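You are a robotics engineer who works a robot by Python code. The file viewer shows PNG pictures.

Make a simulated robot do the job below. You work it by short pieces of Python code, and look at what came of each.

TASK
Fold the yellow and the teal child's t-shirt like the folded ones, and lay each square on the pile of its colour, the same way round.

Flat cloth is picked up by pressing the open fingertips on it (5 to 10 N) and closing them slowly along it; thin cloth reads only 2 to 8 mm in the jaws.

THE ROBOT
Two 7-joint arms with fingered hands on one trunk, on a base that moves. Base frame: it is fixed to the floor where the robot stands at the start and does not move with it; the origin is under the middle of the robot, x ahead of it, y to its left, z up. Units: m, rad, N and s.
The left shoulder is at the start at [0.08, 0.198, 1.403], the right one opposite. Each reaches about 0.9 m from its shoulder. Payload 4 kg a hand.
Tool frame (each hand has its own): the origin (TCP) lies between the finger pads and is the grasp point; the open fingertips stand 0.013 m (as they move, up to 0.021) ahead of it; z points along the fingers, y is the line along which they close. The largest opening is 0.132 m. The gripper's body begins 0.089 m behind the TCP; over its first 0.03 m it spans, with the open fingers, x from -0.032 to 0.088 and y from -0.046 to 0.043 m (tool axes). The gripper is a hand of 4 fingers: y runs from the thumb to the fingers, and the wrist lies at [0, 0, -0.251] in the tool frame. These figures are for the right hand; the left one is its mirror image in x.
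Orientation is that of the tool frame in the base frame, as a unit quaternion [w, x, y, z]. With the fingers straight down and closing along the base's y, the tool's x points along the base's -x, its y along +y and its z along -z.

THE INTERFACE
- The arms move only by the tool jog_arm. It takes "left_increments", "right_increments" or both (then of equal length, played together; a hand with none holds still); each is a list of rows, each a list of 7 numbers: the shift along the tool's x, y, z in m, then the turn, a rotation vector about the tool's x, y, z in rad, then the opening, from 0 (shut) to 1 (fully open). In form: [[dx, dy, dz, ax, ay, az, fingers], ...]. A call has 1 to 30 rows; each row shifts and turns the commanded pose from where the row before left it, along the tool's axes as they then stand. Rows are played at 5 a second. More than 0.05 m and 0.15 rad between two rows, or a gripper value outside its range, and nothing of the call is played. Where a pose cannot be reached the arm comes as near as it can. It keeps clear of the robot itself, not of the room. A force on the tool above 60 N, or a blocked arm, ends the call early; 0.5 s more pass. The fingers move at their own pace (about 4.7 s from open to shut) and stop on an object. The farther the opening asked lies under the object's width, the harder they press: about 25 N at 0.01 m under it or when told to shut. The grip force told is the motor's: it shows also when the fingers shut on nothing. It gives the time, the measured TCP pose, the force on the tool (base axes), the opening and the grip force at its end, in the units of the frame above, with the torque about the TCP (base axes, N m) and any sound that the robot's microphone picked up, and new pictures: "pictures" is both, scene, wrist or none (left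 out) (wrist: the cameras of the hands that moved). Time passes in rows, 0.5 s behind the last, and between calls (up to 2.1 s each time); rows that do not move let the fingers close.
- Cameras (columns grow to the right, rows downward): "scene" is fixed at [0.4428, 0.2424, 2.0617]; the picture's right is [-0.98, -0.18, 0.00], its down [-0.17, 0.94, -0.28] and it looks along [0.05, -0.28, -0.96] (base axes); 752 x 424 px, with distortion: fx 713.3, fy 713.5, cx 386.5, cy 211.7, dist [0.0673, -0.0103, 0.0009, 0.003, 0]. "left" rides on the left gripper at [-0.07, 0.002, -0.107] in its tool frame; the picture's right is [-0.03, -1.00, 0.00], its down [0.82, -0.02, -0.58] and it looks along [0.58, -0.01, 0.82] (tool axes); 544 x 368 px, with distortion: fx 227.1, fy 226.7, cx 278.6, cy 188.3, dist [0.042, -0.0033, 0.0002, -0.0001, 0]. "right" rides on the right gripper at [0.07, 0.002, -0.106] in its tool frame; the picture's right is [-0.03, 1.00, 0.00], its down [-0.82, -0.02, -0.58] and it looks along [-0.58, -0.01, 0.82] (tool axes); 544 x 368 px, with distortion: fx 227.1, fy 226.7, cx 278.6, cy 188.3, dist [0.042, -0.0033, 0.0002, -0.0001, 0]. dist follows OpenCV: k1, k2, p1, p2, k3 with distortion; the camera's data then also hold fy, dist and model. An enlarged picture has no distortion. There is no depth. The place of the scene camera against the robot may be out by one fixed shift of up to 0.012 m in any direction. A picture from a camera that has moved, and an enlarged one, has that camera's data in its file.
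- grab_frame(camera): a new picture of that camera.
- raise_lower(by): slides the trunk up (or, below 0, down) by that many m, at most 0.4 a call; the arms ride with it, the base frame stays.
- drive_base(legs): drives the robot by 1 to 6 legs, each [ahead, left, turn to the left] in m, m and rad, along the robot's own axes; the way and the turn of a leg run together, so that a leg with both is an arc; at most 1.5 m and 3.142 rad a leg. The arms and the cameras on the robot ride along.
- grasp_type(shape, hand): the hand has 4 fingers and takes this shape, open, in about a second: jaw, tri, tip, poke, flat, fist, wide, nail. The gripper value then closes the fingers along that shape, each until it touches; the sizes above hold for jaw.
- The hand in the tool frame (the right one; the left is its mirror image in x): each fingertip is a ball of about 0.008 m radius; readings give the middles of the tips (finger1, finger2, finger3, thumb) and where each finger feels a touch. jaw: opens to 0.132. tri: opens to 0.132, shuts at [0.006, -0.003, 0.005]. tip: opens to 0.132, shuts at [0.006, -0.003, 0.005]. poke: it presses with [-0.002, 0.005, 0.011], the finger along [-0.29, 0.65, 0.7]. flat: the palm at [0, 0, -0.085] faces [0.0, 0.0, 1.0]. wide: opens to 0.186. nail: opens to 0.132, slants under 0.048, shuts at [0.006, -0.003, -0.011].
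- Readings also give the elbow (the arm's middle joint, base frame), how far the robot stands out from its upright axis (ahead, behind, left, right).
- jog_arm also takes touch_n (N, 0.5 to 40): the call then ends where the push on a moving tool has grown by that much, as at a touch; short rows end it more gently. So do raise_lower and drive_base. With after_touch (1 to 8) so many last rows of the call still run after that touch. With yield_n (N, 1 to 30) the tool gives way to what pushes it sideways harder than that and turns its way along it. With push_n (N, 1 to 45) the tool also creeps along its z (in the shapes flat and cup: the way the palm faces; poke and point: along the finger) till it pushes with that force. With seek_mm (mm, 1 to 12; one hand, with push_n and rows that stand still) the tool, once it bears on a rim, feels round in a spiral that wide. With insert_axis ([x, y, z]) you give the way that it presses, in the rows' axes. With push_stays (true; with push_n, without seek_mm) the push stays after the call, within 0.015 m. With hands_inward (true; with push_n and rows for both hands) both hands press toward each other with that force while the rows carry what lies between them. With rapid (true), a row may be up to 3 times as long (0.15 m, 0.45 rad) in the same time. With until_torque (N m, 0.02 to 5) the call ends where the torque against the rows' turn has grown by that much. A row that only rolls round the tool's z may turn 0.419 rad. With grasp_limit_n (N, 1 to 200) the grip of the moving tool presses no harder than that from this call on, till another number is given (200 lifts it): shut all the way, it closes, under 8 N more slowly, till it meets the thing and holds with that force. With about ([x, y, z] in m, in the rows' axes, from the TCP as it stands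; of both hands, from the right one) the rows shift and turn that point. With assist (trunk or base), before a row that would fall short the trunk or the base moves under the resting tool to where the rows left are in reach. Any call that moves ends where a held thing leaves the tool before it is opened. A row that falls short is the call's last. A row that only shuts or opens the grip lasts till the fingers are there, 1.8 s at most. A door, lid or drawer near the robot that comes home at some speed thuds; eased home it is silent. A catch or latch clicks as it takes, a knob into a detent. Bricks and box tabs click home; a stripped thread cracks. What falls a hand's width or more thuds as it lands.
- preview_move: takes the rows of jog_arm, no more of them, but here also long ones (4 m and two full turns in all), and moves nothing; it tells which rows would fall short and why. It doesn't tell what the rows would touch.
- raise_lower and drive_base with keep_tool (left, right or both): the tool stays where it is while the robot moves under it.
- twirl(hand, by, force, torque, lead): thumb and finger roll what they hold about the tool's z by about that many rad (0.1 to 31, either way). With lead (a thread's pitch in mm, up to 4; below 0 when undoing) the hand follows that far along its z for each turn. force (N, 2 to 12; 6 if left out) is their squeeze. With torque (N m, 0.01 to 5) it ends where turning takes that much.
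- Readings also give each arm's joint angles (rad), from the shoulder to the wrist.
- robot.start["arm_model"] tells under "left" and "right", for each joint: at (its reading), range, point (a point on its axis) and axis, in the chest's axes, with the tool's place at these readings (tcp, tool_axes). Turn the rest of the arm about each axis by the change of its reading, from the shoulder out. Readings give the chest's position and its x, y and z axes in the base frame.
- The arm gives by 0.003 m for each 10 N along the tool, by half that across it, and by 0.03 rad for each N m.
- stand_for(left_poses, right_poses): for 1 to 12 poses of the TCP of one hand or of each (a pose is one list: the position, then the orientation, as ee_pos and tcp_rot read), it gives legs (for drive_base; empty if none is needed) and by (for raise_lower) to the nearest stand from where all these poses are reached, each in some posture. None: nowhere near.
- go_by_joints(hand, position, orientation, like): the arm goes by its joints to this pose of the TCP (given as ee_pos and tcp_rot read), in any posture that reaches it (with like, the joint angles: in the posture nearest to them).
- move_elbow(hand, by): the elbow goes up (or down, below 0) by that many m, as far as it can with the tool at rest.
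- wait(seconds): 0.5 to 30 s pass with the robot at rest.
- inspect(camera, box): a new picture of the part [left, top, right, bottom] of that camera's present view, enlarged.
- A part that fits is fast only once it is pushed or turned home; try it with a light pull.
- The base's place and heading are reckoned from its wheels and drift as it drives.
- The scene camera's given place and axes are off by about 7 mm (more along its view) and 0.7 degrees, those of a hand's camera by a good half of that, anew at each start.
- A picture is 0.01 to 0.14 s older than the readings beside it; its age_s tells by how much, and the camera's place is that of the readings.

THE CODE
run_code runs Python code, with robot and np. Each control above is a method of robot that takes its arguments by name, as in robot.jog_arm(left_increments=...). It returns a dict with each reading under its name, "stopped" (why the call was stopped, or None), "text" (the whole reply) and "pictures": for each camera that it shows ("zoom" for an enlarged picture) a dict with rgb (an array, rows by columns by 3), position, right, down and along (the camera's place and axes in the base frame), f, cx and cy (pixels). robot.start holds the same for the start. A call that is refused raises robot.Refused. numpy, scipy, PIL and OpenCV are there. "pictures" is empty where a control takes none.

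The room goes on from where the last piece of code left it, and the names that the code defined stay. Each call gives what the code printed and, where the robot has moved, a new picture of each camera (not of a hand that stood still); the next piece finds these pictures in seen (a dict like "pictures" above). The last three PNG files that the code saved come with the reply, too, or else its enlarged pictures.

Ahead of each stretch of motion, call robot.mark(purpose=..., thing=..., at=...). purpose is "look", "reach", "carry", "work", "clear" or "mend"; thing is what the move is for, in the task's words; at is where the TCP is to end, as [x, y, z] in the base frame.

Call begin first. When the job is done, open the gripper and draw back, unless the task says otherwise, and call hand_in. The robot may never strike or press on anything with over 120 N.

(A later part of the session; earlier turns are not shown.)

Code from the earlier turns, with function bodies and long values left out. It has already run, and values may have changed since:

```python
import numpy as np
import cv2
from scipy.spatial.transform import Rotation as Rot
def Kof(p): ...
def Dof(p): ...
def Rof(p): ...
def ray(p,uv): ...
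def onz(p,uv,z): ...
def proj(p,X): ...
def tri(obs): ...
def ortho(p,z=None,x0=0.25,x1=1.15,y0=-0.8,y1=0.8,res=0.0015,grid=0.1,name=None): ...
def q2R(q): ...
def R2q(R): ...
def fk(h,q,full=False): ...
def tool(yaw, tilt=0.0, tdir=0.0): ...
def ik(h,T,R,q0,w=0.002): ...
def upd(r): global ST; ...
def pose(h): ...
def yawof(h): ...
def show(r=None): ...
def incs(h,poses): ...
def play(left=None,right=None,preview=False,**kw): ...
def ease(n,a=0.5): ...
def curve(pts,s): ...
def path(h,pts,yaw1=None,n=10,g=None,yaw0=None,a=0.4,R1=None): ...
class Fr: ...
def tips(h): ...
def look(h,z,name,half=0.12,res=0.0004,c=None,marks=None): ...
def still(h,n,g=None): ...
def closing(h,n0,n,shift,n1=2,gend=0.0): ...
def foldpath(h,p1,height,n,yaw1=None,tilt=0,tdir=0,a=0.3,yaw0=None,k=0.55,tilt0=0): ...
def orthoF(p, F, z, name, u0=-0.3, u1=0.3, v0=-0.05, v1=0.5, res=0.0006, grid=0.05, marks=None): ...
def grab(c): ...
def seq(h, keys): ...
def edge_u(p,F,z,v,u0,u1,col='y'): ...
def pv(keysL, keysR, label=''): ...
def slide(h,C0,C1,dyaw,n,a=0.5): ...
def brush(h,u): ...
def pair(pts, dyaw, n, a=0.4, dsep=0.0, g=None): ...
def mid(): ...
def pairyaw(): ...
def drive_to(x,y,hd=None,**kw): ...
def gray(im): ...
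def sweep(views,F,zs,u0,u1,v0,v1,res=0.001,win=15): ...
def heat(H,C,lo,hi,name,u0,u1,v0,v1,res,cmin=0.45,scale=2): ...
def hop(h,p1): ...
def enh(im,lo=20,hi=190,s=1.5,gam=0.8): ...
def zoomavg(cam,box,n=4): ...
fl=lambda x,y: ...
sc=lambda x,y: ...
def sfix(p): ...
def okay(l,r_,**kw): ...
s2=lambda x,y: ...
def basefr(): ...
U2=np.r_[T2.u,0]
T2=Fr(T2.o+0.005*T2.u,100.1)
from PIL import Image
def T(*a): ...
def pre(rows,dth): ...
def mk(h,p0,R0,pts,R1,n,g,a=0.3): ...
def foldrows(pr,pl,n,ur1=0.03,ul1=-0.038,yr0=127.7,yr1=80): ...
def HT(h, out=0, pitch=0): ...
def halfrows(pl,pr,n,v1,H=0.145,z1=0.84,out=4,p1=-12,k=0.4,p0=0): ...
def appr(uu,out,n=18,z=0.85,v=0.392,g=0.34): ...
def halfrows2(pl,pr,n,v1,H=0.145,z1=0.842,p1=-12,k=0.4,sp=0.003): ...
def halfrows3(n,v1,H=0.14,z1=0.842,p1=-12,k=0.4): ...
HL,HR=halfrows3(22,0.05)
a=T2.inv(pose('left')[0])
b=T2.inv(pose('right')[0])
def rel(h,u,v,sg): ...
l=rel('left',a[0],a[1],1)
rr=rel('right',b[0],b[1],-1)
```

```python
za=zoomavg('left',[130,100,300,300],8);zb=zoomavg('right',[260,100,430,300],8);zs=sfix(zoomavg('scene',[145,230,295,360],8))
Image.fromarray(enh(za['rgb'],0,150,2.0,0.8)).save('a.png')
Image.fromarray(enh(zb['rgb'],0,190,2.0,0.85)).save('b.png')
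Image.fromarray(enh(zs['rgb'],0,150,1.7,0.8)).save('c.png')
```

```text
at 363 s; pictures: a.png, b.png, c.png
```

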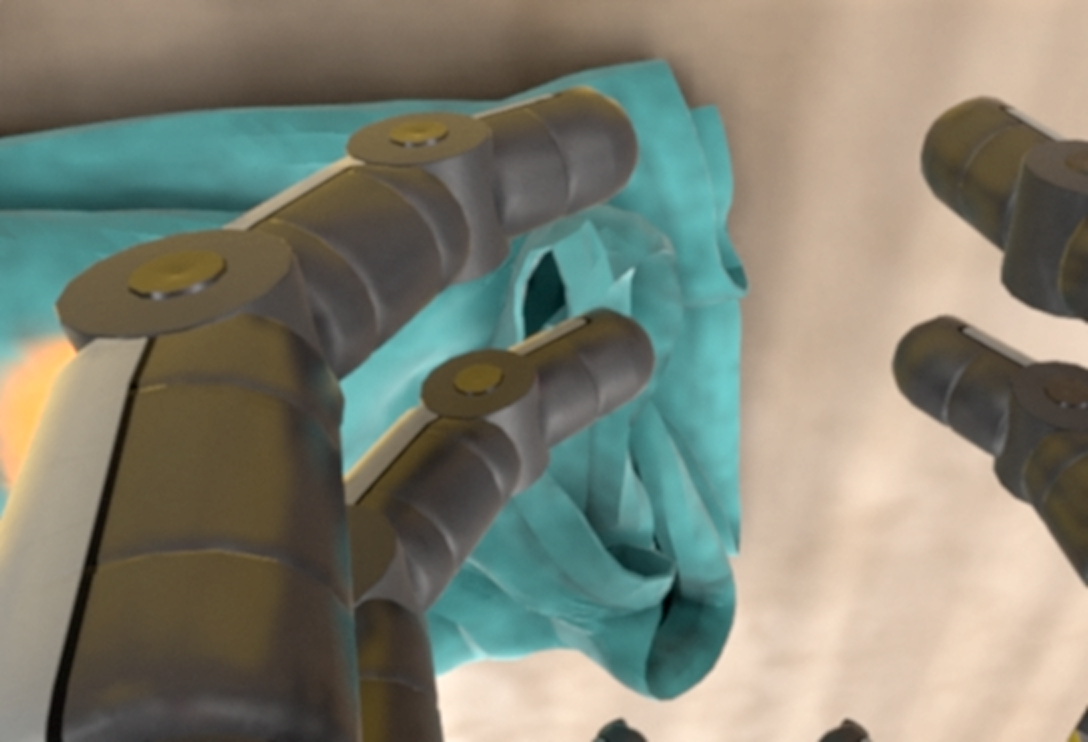

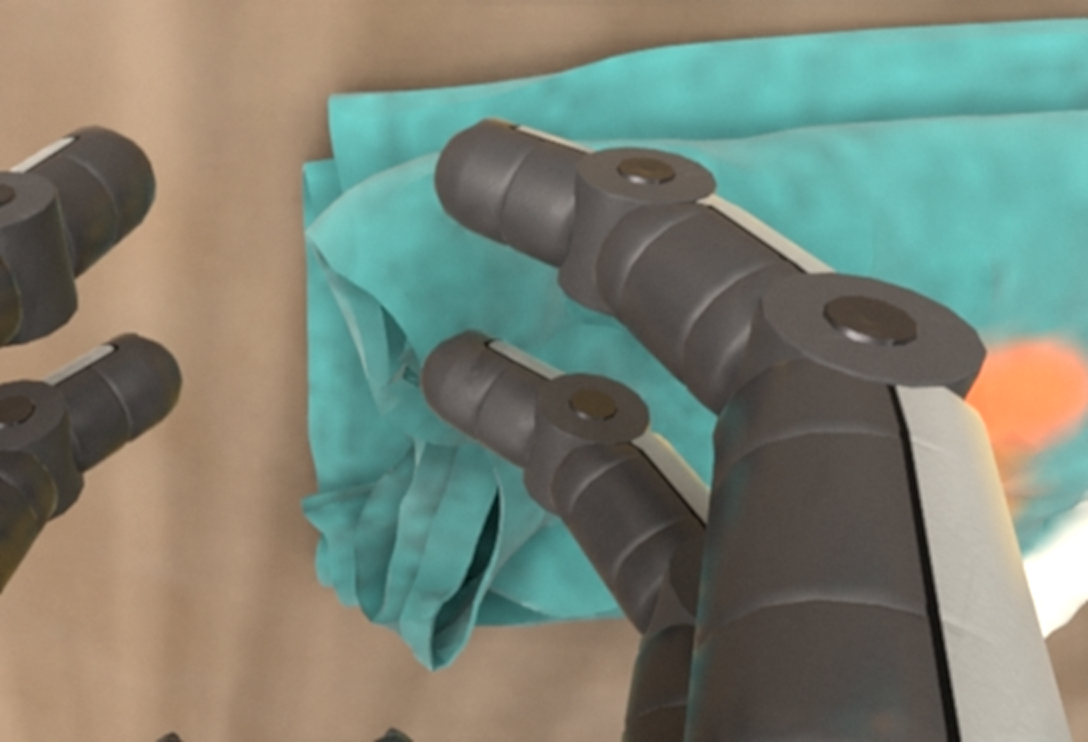

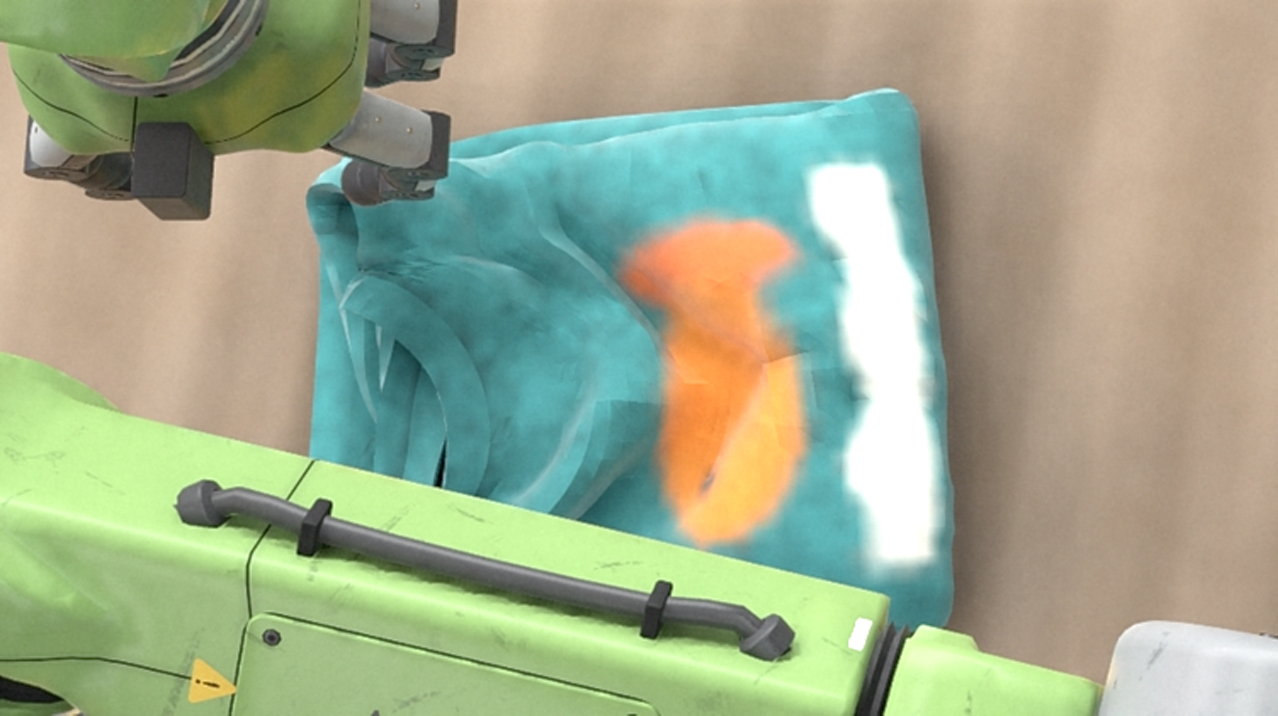

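```python
T3=Fr(T2.P(0.003,-0.015,0)[:2],105.1);U3=np.r_[T3.u[:2],0];V3=np.r_[T3.v[:2],0]
def tt(nm,obs,F=None):
    X,e=tri(obs);print(nm,np.round((F or T3).inv(X),4),round(X[2],4),np.round(e,4));return X
tt('left collar tip',[(za,(588/2,222/2)),(zb,(435/2,668/2))])
tt('left shoulder',[(za,(632/2,268/2)),(zb,(380/2,620/2))])
tt('right shoulder',[(za,(660/2,697/2)),(zb,(310/2,235/2))])
tt('right collar tip',[(za,(675/2,578/2)),(zb,(415/2,445/2))])
tt('right collar tip',[(za,(675/2,578/2)),(zs,(342/1.7,302/1.7))])
tt('hem left flap corner',[(za,(745/2,290/2)),(zb,(303/2,503/2))])
tt('hem right',[(za,(738/2,552/2)),(zb,(303/2,163/2))])
orthoF(zs,T3,0.825,'s.png',-0.13,0.15,-0.06,0.24,res=0.0004,grid=0.02)
orthoF(grab('left'),T3,0.812,'l.png',-0.12,0.14,-0.06,0.24,res=0.0004,grid=0.02)
orthoF(grab('right'),T3,0.812,'r.png',-0.14,0.12,-0.06,0.24,res=0.0004,grid=0.02)
```

```text
left collar tip [0.0729 0.0263] 0.8434 [0.0025 0.0025]
left shoulder [0.0586 0.0157] 0.8387 [0.002 0.002]
right shoulder [-0.0747  0.02  ] 0.8547 [0.0106 0.0106]
right collar tip [-0.0232  0.0231] 0.8532 [0.0034 0.0034]
right collar tip [-0.0149  0.0202] 0.8589 [0.0017 0.0017]
hem left flap corner [ 0.035 -0.007] 0.8154 [0.0012 0.0012]
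hem right [-0.0701  0.0038] 0.8088 [0.0009 0.0009]
at 363 s; pictures: s.png, l.png, r.png
```

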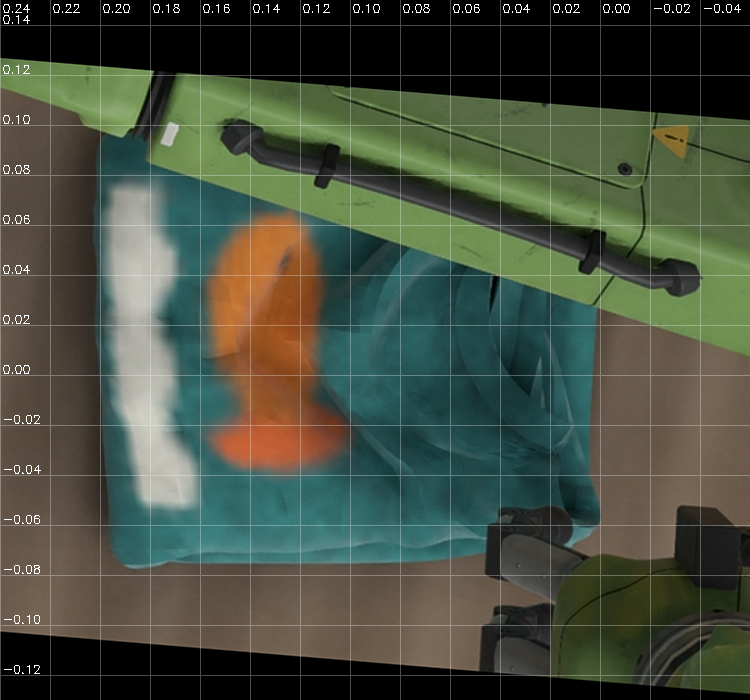

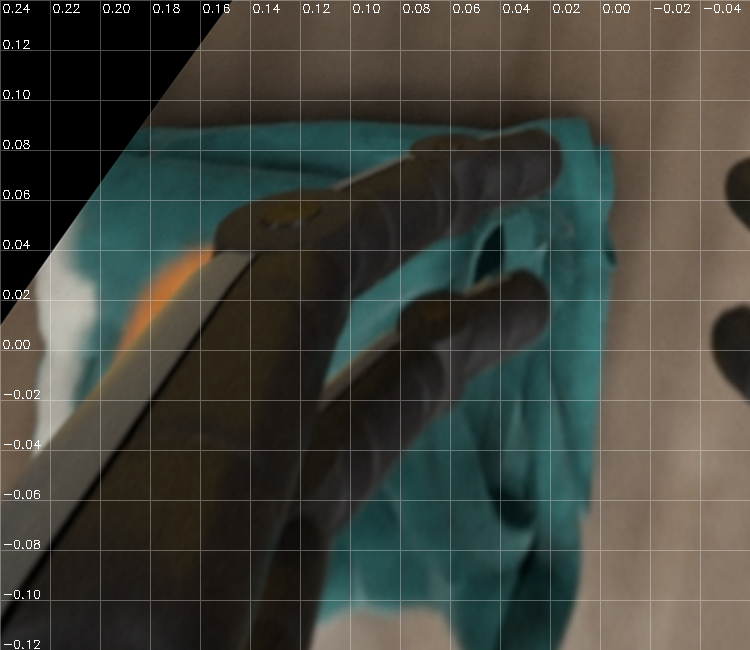

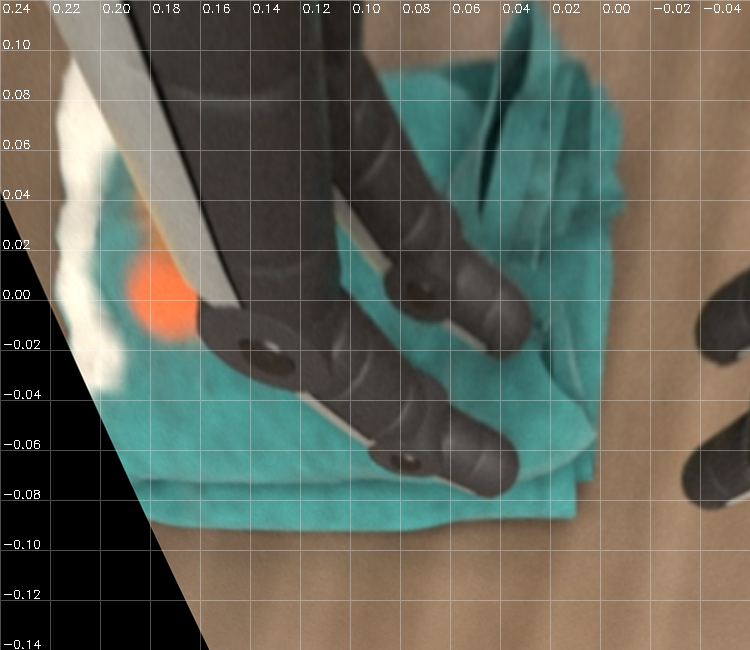

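```python
def H3(h,F,out=0,pitch=0,dy=0):
    y=F.yaw+90+dy
    R=tool(y if h=='right' else y-360,out,F.yaw if h=='right' else F.yaw-180)
    return Rot.from_rotvec(-np.r_[F.u[:2],0]*np.radians(pitch)).as_matrix()@R
def span(h,F,u,vN,vF,zN,dz):
    s=np.hypot(vN-vF,dz);R=H3(h,F,0,np.degrees(np.arcsin(dz/s)))
    return (F.P(u,(vN+vF)/2,zN+dz/2)-0.005*R[:,2],R,(s/2-0.008)/0.066)
UL,UR=0.062,-0.052
L0=span('left',T3,UL,0.128,0.086,0.818,0.009);R0=span('right',T3,UR,0.128,0.086,0.818,0.009)
l=path('left',[L0[0]+[0,0,0.06]-0.04*V3,L0[0]+[0,0,0.035],L0[0]],n=10,g=L0[2],R1=L0[1])
rr=path('right',[R0[0]+[0,0,0.06]-0.04*V3,R0[0]+[0,0,0.035],R0[0]],n=10,g=R0[2],R1=R0[1])
SL=[span('left',T3,UL,0.128,v,0.818,0.009) for v in np.linspace(0.086,-0.012,20)[1:]]
SR=[span('right',T3,UR,0.128,v,0.818,0.009) for v in np.linspace(0.086,-0.012,20)[1:]]
print(L0[2],SL[-1][2])
if okay(l+SL,rr+SR):
    robot.mark(purpose='work',thing="smooth the teal t-shirt's collar flat",at=[float(x) for x in SR[-1][0]])
    r=play(l,rr);show(r)
    print(np.round([np.r_[T3.inv(t),t[2]] for t in list(tips('left'))+list(tips('right'))],4))
    Image.fromarray(enh(zoomavg('left',[120,60,440,320],3)['rgb'],0,170,1.6,0.9)).save('a.png')
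    Image.fromarray(enh(zoomavg('right',[120,60,440,320],3)['rgb'],0,200,1.6,0.9)).save('b.png')
```

```text
0.2041929029532505 0.941583238264427
t 366.0 base [0.2509, 0.0109, 0.025] chest z 1.406
  left [0.7233 0.1365 0.8273] yaw -164.6 z [ 0.2   0.05 -0.98] w 0.0261 gf 0.1 F [0.2, 1.4, 2.0] q [-0.27 -0.2   0.49  1.34  0.44 -1.74 -2.09]
  right [0.7533 0.0264 0.8291] yaw -164.8 z [ 0.2   0.05 -0.98] w 0.0269 gf 0.1 F [-0.3, -1.2, 4.9] q [-0.47  0.11  0.24  1.28  2.57  1.71 -0.29]
   left joints allow a turn about the tool's z of : [0.873, -5.061]
   right joints allow a turn about the tool's z of : [3.316, -2.793]
   stops so far : 1
[[ 0.0792  0.1282  0.816 ]
 [ 0.0436  0.1271  0.8181]
 [ 0.0439  0.0858  0.8274]
 [ 0.0802  0.0861  0.8271]
 [-0.0703  0.1273  0.82  ]
 [-0.0345  0.1278  0.8199]
 [-0.0351  0.086   0.829 ]
 [-0.07    0.0861  0.8293]]
at 366 s; pictures: scene, right, left, a.png, b.png
```

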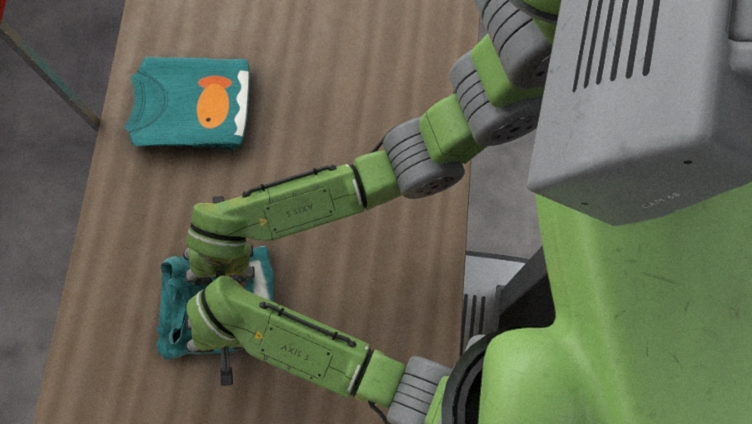

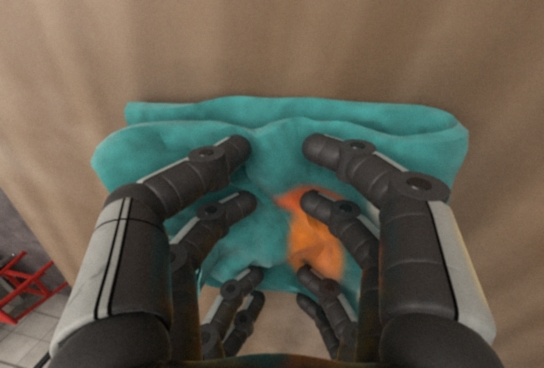

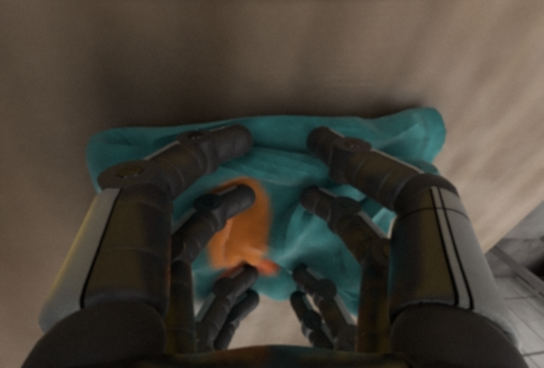

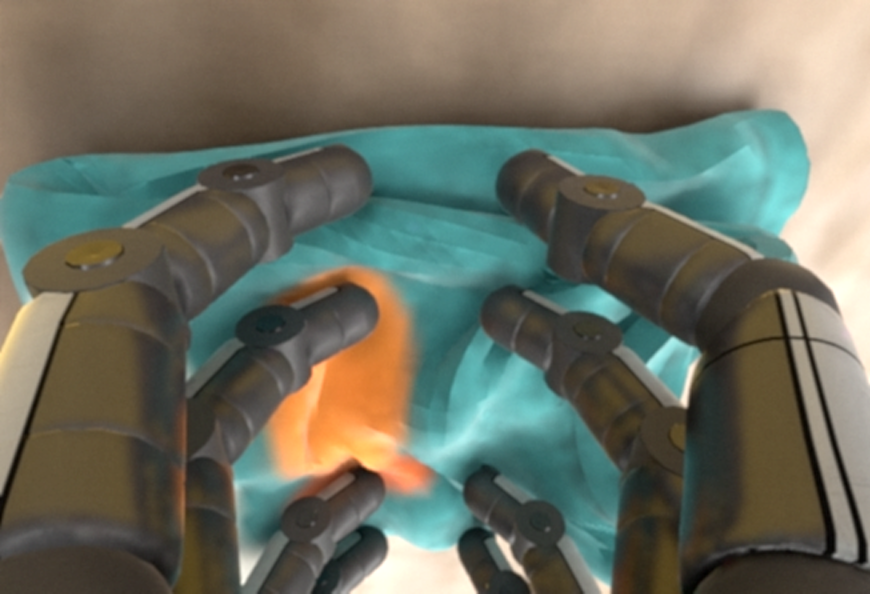

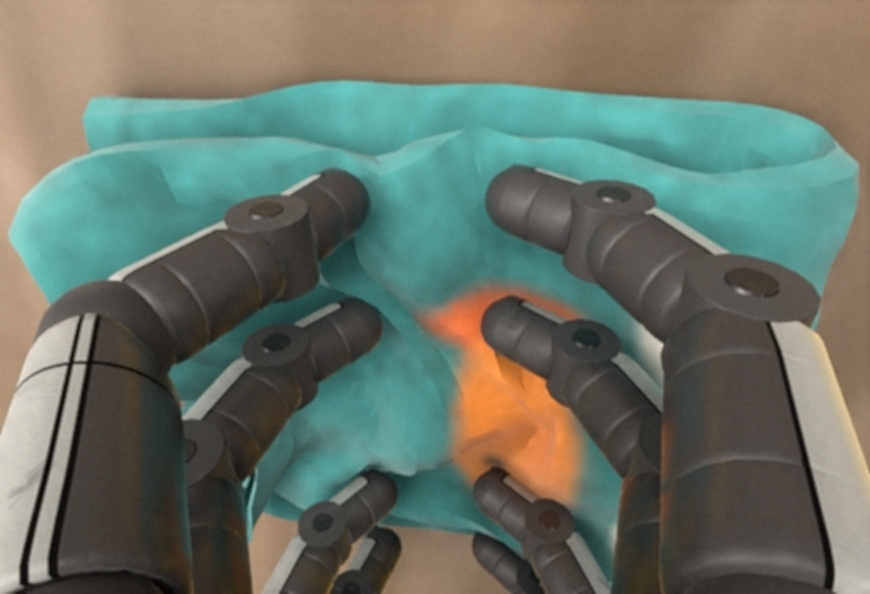

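```python
vs=np.linspace(0.086,-0.01,20)[1:]
SL=[span('left',T3,UL,0.128,v,0.818,0.009-0.006*min(1,(i+1)/7)) for i,v in enumerate(vs)]
SR=[span('right',T3,UR,0.128,v,0.8198,0.009-0.008*min(1,(i+1)/7)) for i,v in enumerate(vs)]
l=still('left',2)+SL;rr=still('right',2)+SR
if okay(l,rr):
    r=play(l,rr,push_n=5);show(r)
    print(np.round([np.r_[T3.inv(t),t[2]] for t in list(tips('left'))+list(tips('right'))],4))
    Image.fromarray(enh(zoomavg('left',[100,40,460,330],3)['rgb'],0,170,1.6,0.9)).save('a.png')
    Image.fromarray(enh(zoomavg('right',[100,40,460,330],3)['rgb'],0,200,1.6,0.9)).save('b.png')
```

```text
t 370.7 base [0.2509, 0.0109, 0.025] chest z 1.406
  left [0.7711 0.1498 0.8197] yaw -164.9 z [ 0.01  0.01 -1.  ] w 0.124 gf 0.0 F [0.4, 0.3, 4.3] q [-0.17  0.13  0.42  1.    0.58 -1.86 -2.14]
  right [0.7999 0.0403 0.8231] yaw -164.6 z [ 0.  0. -1.] w 0.1232 gf 0.0 F [2.0, -0.7, 3.6] q [-0.43  0.53  0.1   0.82  2.61  1.74 -0.35]
   left joints allow a turn about the tool's z of : [0.873, -5.236]
   right joints allow a turn about the tool's z of : [3.316, -2.618]
   stops so far : 1
[[ 0.0804  0.1269  0.8129]
 [ 0.0436  0.1323  0.8143]
 [ 0.0437 -0.0101  0.8156]
 [ 0.08   -0.0109  0.8143]
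 [-0.0698  0.1316  0.8192]
 [-0.0333  0.1309  0.8184]
 [-0.0327 -0.0102  0.8189]
 [-0.069  -0.0097  0.8191]]
at 371 s; pictures: scene, right, left, a.png, b.png
```

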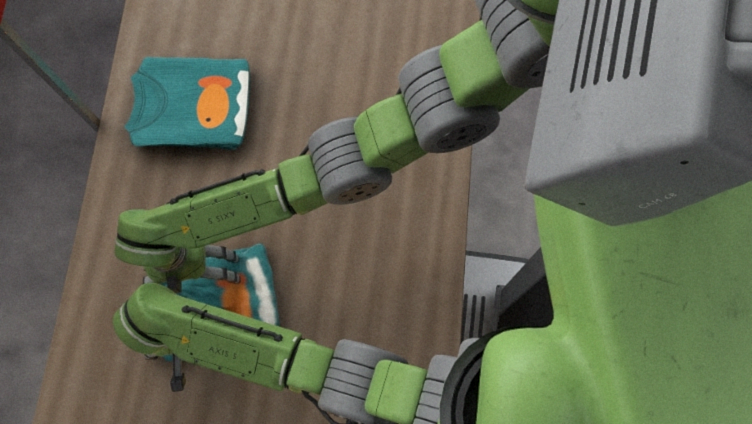

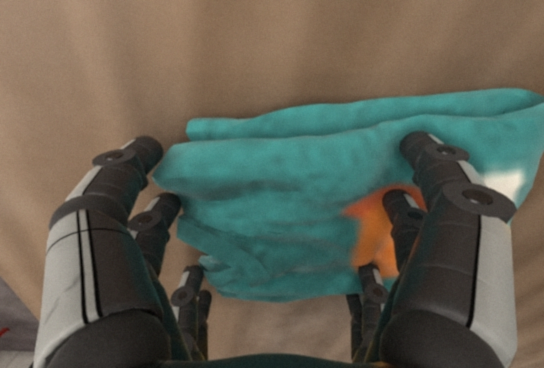

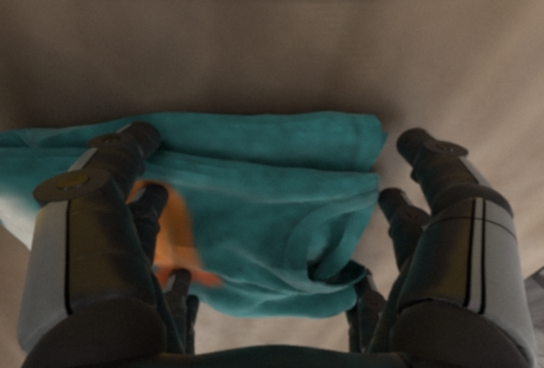

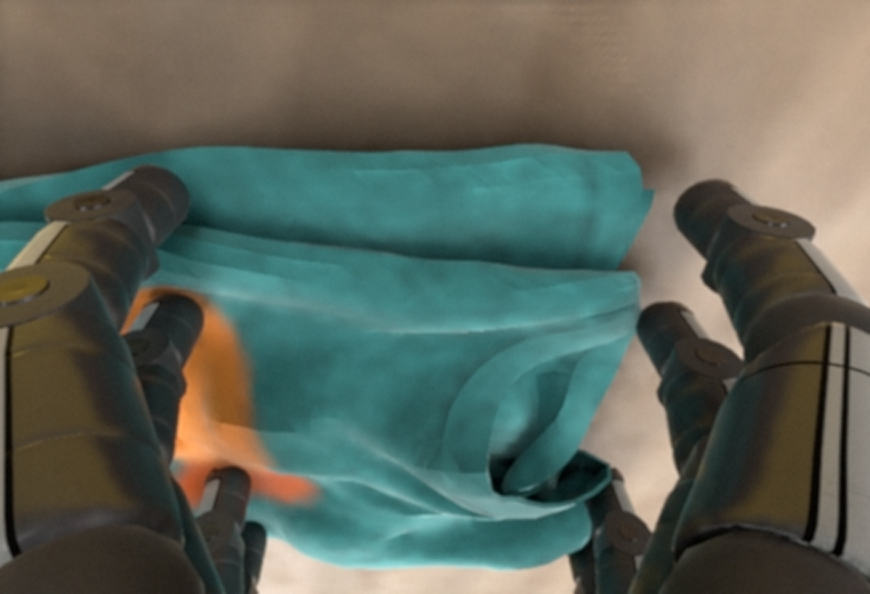

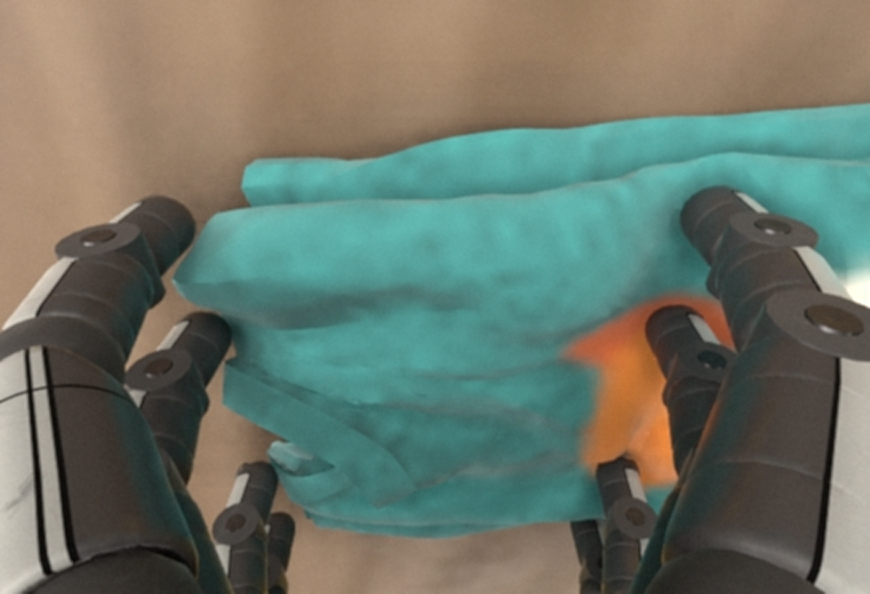

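```python
def up(h,u):
    p,R=pose(h)
    return seq(h,[(3,p+[0,0,0.03],None,None),(14,T3.P(u,0.05,0.885),H3(h,T3,0,0),(0.33,))])
l=up('left',0.062);rr=up('right',-0.056)
if okay(l,rr):
    robot.mark(purpose='reach',thing="folded teal t-shirt",at=[float(x) for x in T3.P(-0.056,0.047,0.824)])
    r=play(l,rr);show(r)
    orthoF(grab('left'),T3,0.818,'l.png',-0.12,0.14,-0.06,0.24,res=0.0004,grid=0.02)
    orthoF(grab('right'),T3,0.818,'r.png',-0.14,0.12,-0.06,0.24,res=0.0004,grid=0.02)
    zs=sfix(zoomavg('scene',[135,220,305,370],6));orthoF(zs,T3,0.822,'s.png',-0.13,0.15,-0.06,0.24,res=0.0004,grid=0.02)
```

```text
t 375.5 base [0.2509, 0.0109, 0.025] chest z 1.4027
  left [0.778  0.1514 0.8847] yaw -165.0 z [ 0.01  0.   -1.  ] w 0.0429 gf 0.0 F [0.9, 0.2, 0.9] q [-0.16  0.07  0.6   1.06  0.73 -2.13 -2.01]
  right [0.8076 0.0381 0.8838] yaw -165.0 z [ 0.01  0.01 -1.  ] w 0.0445 gf 0.0 F [0.9, 0.0, 0.6] q [-0.42  0.45  0.25  0.95  2.47  2.01 -0.49]
   left joints allow a turn about the tool's z of : [1.047, -5.236]
   right joints allow a turn about the tool's z of : [3.491, -2.618]
   stops so far : 1
at 376 s; pictures: scene, right, left, l.png, r.png, s.png
```

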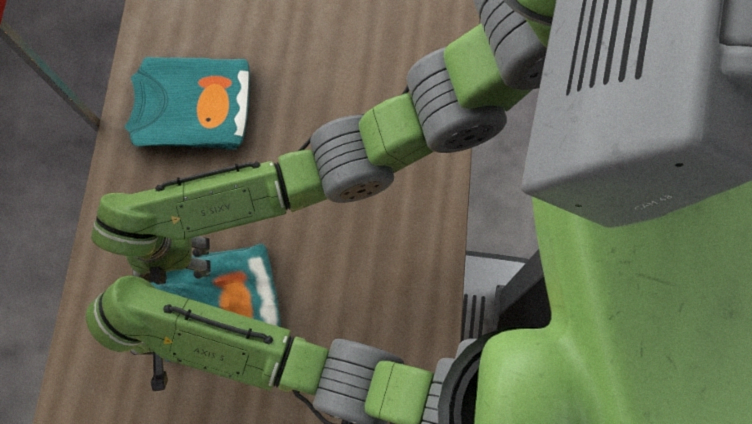

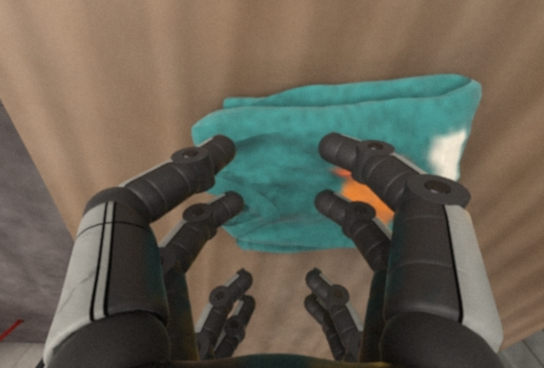

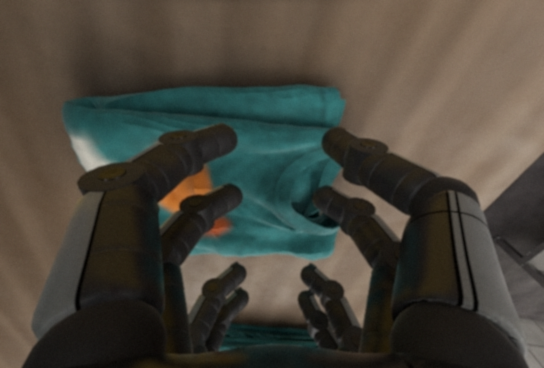

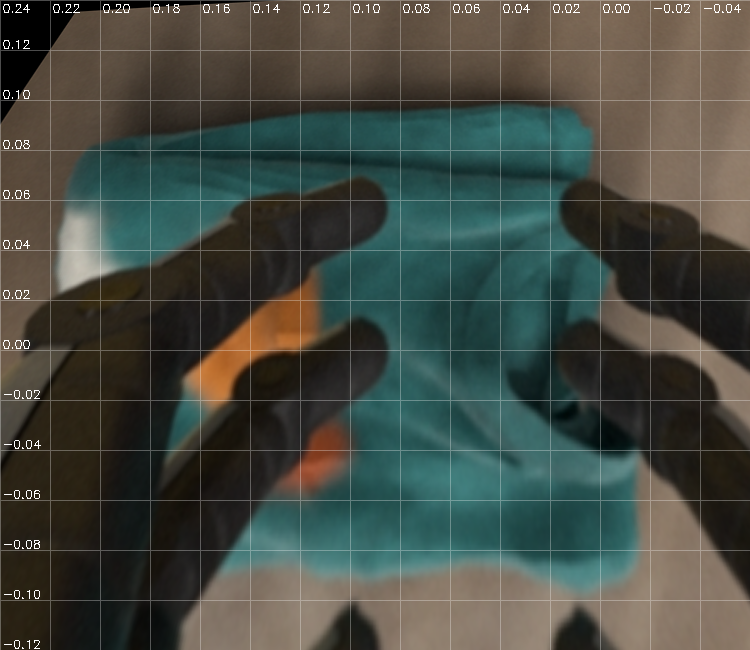

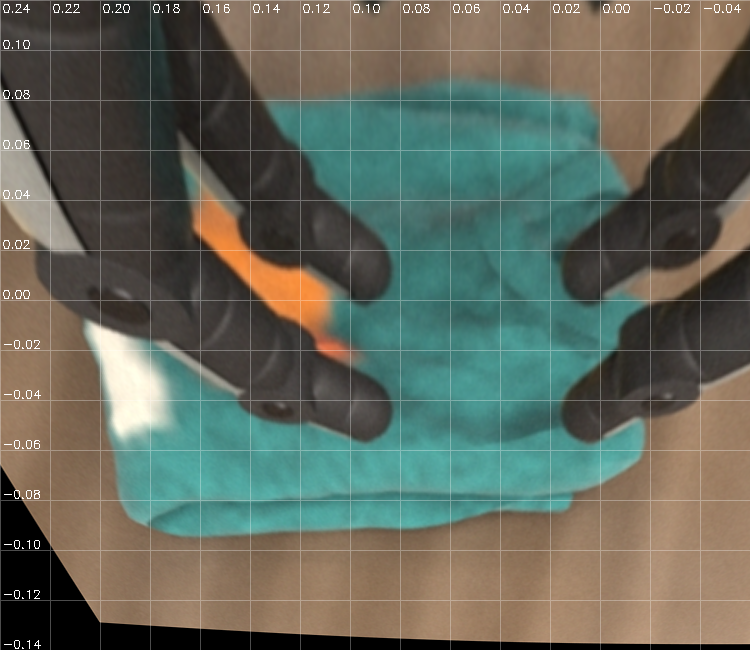

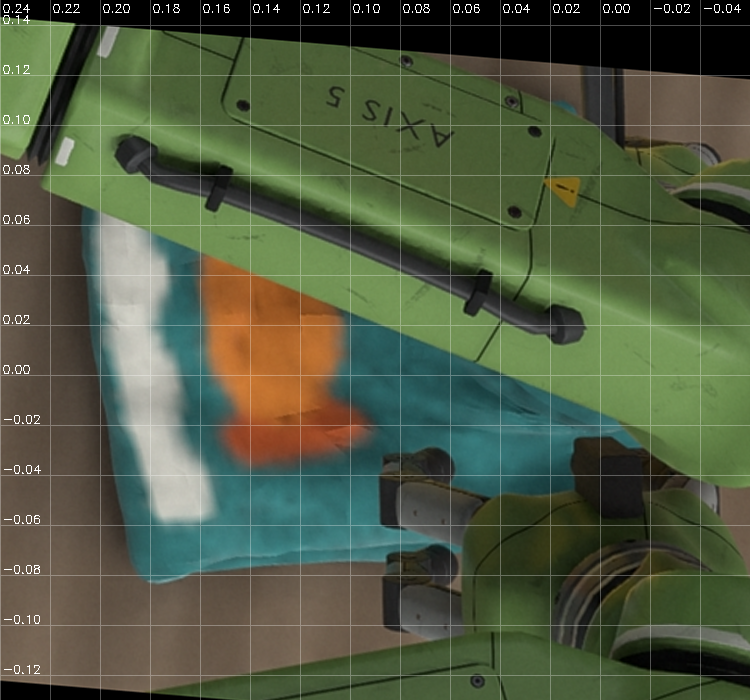

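```python
zt=sfix(zoomavg('scene',[160,225,240,295],8))
im=enh(zt['rgb'],0,150,1.6,0.8);tp=np.array(tips('right'))
for dd,col in((0,(255,0,0)),(0.01,(255,255,0))):
    for q in proj(zt,tp+dd*U2):cv2.circle(im,(int(q[0]*1.6),int(q[1]*1.6)),int(0.008/1.22*zt['f']*1.6),col,1)
Image.fromarray(im).save('a.png')
zp=sfix(zoomavg('scene',[110,40,270,170],8));zp['position']=zp['position']-0.01*U2
P0=Fr([0.98,-0.26],99.5)
orthoF(zp,P0,0.832,'b.png',-0.13,0.13,-0.06,0.25,res=0.0003,grid=0.02)
Image.fromarray(enh(zp['rgb'],0,150,1.6,0.8)).save('c.png')
```

```text
at 376 s; pictures: a.png, b.png, c.png
```

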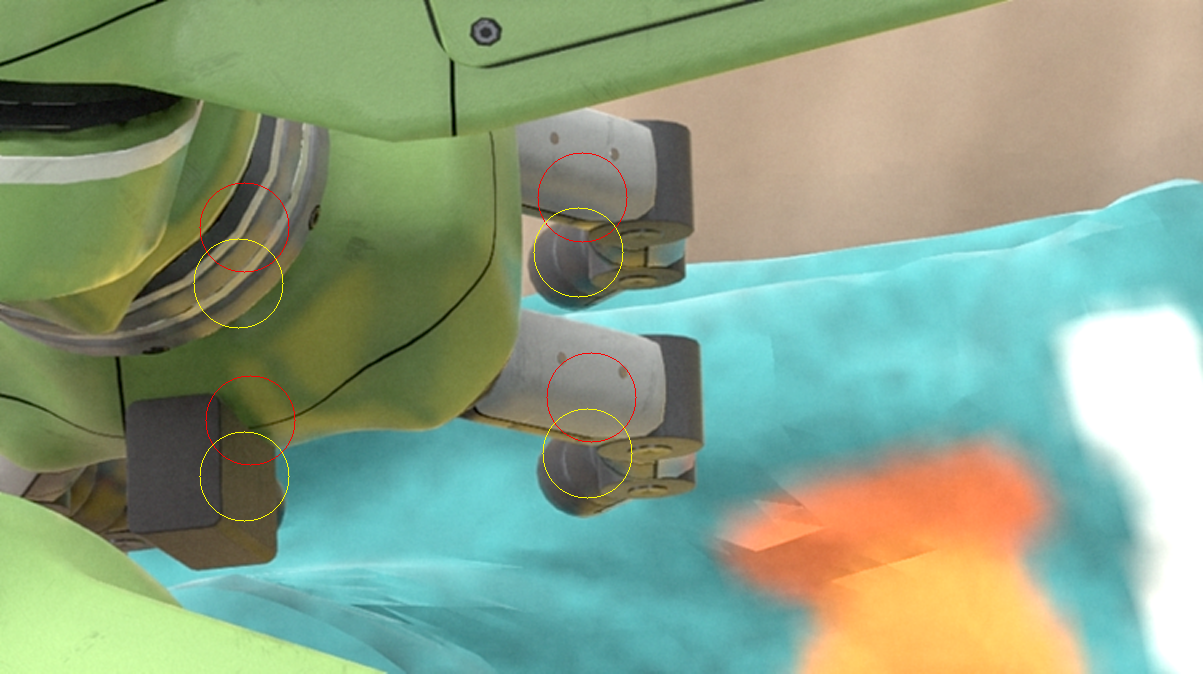

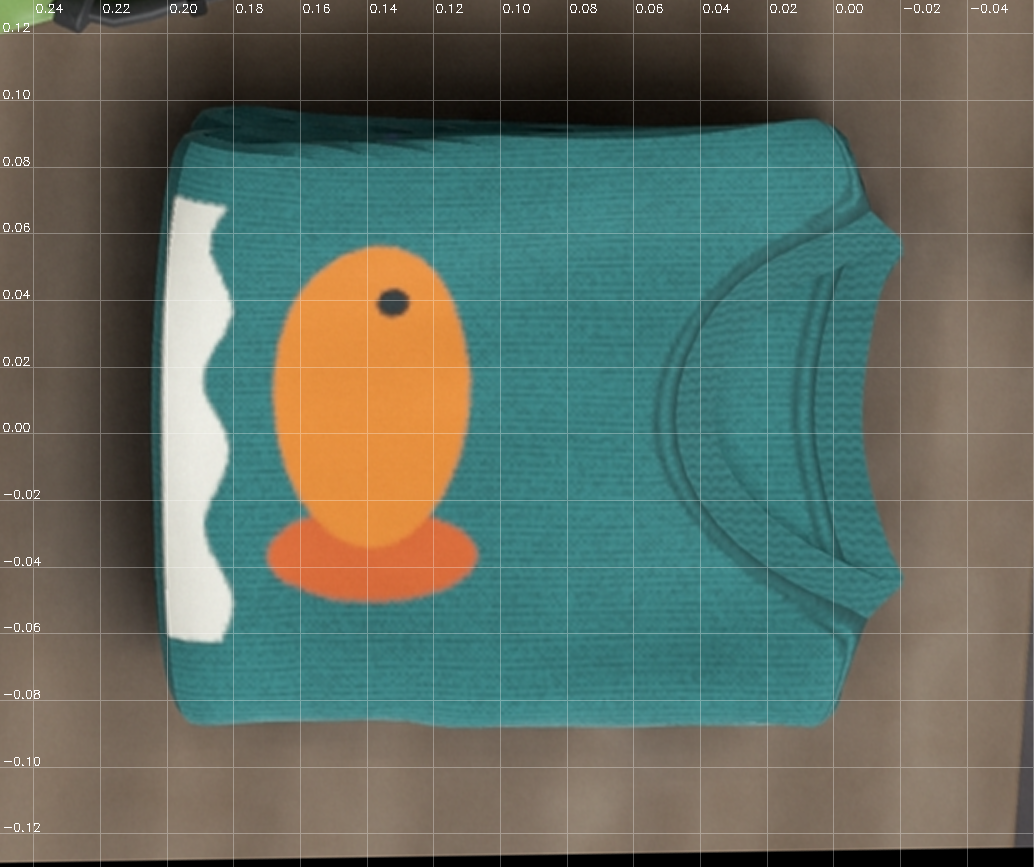

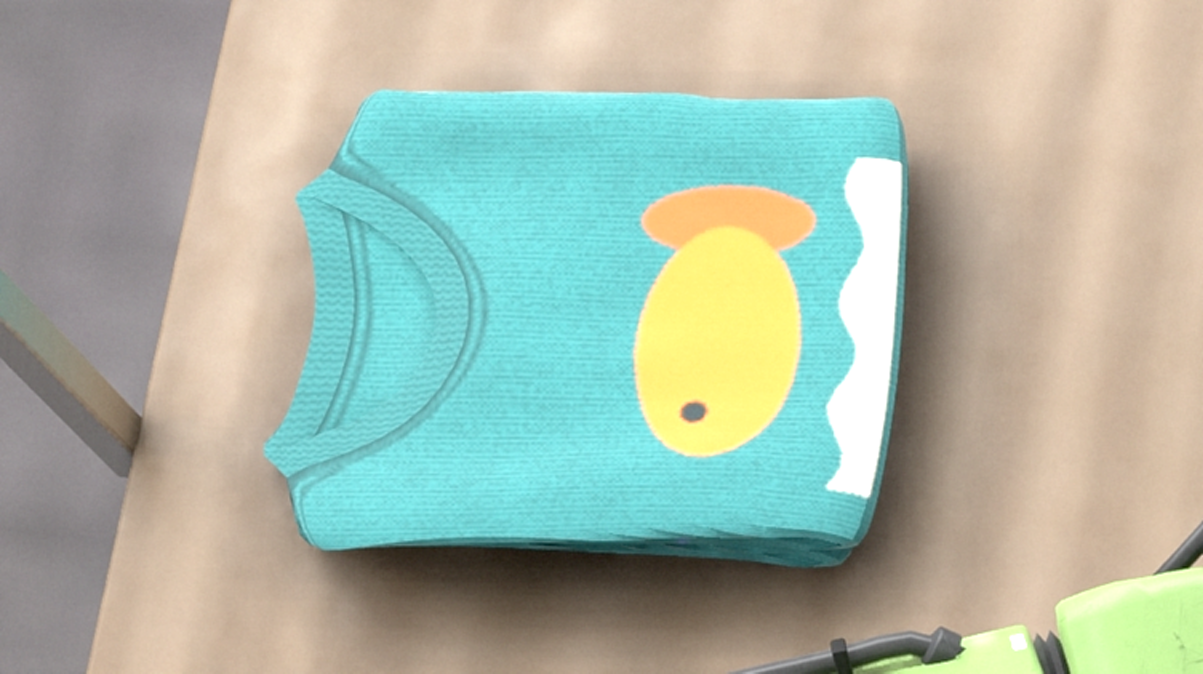

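```python
T4=Fr(T3.P(0.008,0.003,0)[:2],109.1);U4=np.r_[T4.u[:2],0];V4=np.r_[T4.v[:2],0]
P0=Fr(Fr([0.98,-0.26],99.5).P(0.0015,0,0)[:2],99.5);UP=np.r_[P0.u[:2],0];VP=np.r_[P0.v[:2],0]
UL,UR=0.06,-0.054
l=path('left',[T4.P(UL,0.052,0.85),T4.P(UL,0.052,0.823)],n=6,g=0.32,R1=H3('left',T4,1,0))
rr=path('right',[T4.P(UR,0.052,0.85),T4.P(UR,0.052,0.825)],n=6,g=0.32,R1=H3('right',T4,0,0))
if okay(l,rr):
    r=play(l,rr);show(r)
    M=list(tips('left'))+list(tips('right'))
    print(np.round([np.r_[T4.inv(t),t[2]] for t in M],4))
    Image.fromarray(enh(zoomavg('left',[100,40,460,330],3)['rgb'],0,170,1.6,0.9)).save('a.png')
    Image.fromarray(enh(zoomavg('right',[100,40,460,330],3)['rgb'],0,200,1.6,0.9)).save('b.png')
```

```text
t 377.2 base [0.2509, 0.0109, 0.025] chest z 1.4028
  left [0.7688 0.1518 0.8229] yaw -161.0 z [ 0.   -0.02 -1.  ] w 0.0429 gf 0.1 F [0.3, -0.4, 2.4] q [-0.15  0.11  0.46  1.    0.62 -1.89 -2.08]
  right [0.8084 0.0442 0.827 ] yaw -160.9 z [-0. -0. -1.] w 0.0417 gf 0.0 F [-1.3, -1.5, 4.6] q [-0.43  0.59  0.09  0.77  2.61  1.74 -0.42]
   left joints allow a turn about the tool's z of : [0.873, -5.236]
   right joints allow a turn about the tool's z of : [3.316, -2.618]
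   stops so far : 1
[[ 0.0785  0.082   0.8173]
 [ 0.0418  0.0827  0.8182]
 [ 0.0415  0.0241  0.8187]
 [ 0.0782  0.022   0.818 ]
 [-0.072   0.0796  0.8218]
 [-0.0362  0.0801  0.8218]
 [-0.0367  0.0217  0.8218]
 [-0.0727  0.022   0.8223]]
at 377 s; pictures: scene, right, left, a.png, b.png
```

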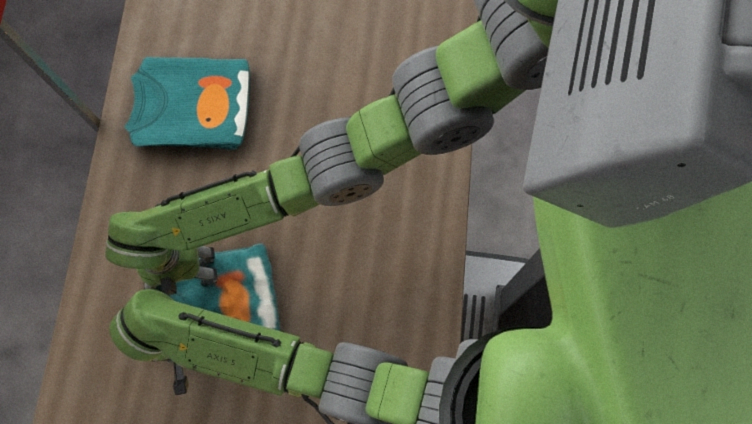

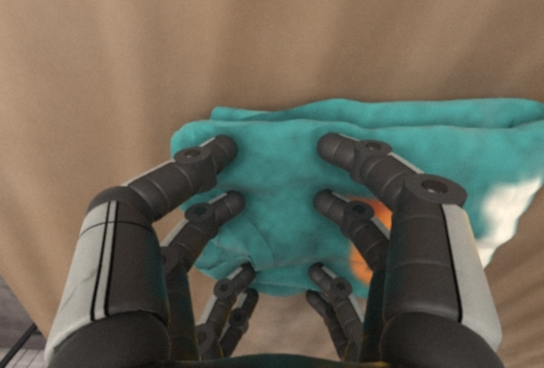

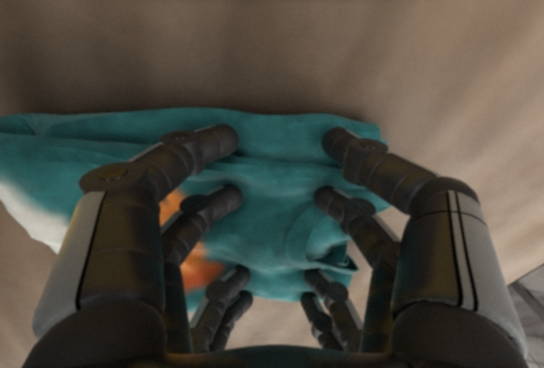

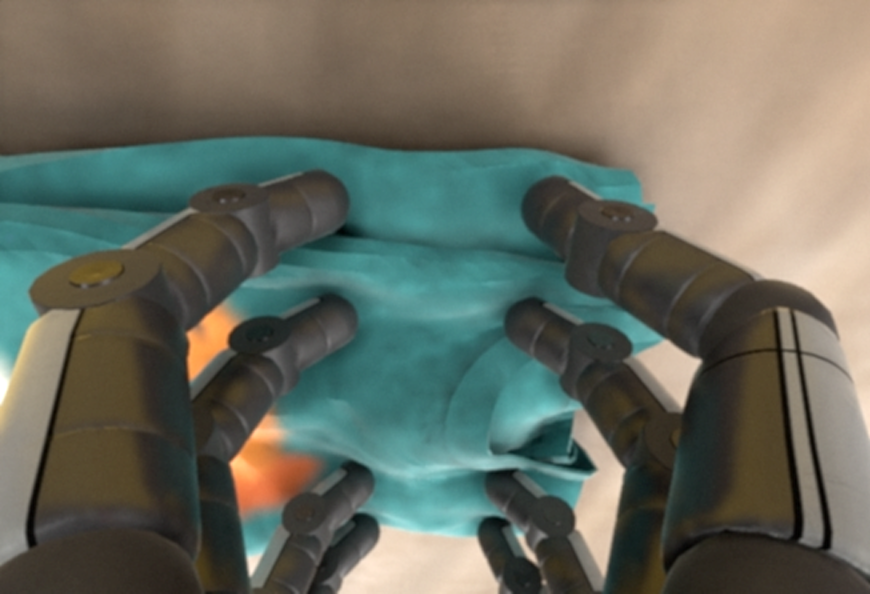

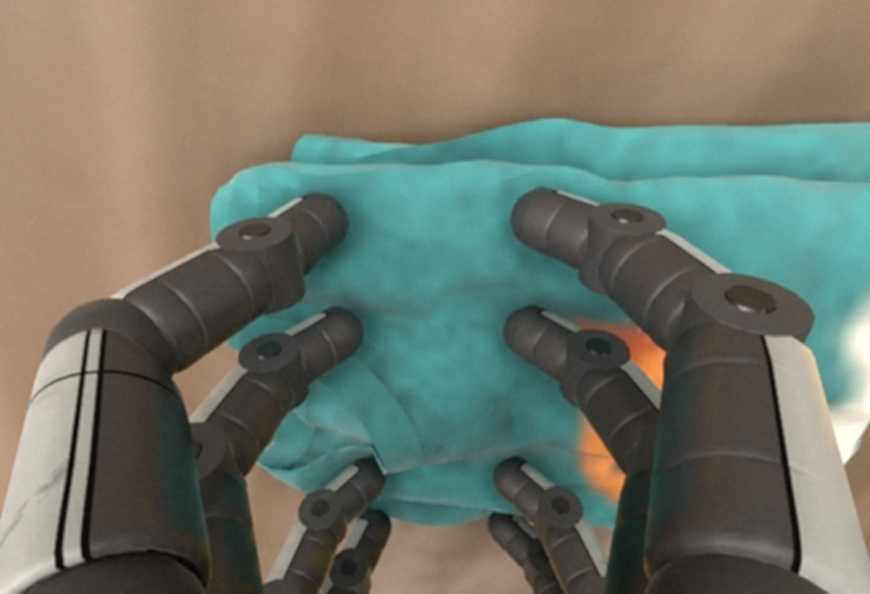

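```python
l=seq('left',[(1,T4.P(UL,0.054,0.83),None,None),(1,T4.P(UL,0.058,0.83),None,None),(2,T4.P(UL,0.059,0.821),None,None)])
rr=seq('right',[(1,T4.P(UR,0.054,0.834),None,None),(1,T4.P(UR,0.058,0.834),None,None),(2,T4.P(UR,0.059,0.824),None,None)])
if okay(l,rr):
    r=play(l,rr)
    r=play(closing('left',7,11,0.004*V4),closing('right',7,11,0.004*V4),push_n=9);show(r)
    print(np.round([np.r_[T4.inv(t),t[2]] for t in list(tips('left'))+list(tips('right'))],4))
    Image.fromarray(enh(zoomavg('left',[140,60,420,320],3)['rgb'],0,170,1.8,0.9)).save('a.png')
    Image.fromarray(enh(zoomavg('right',[140,60,420,320],3)['rgb'],0,200,1.8,0.9)).save('b.png')
```

```text
t 385.2 base [0.2509, 0.0109, 0.025] chest z 1.4027
  left [0.7613 0.1476 0.8175] yaw -161.0 z [ 0.01 -0.02 -1.  ] w 0.0094 gf 25.4 F [2.3, 1.2, 8.7] q [-0.16  0.08  0.46  1.01  0.62 -1.87 -2.08]
  right [0.7975 0.041  0.8206] yaw -160.9 z [ 0.  0. -1.] w 0.0097 gf 24.8 F [2.2, 0.8, 9.0] q [-0.43  0.53  0.11  0.82  2.61  1.74 -0.42]
   left_mean force : [2.49, 0.66, 9.22]
   right_mean force : [2.16, 0.81, 9.0]
   left joints allow a turn about the tool's z of : [0.873, -5.236]
   right joints allow a turn about the tool's z of : [3.316, -2.618]
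   stops so far : 1
[[ 0.0766  0.068   0.814 ]
 [ 0.0407  0.0683  0.8145]
 [ 0.0411  0.0524  0.8151]
 [ 0.0769  0.052   0.8144]
 [-0.0717  0.0693  0.8182]
 [-0.0356  0.07    0.8176]
 [-0.0364  0.0554  0.8179]
 [-0.0731  0.0533  0.8172]]
at 386 s; pictures: scene, right, left, a.png, b.png
```

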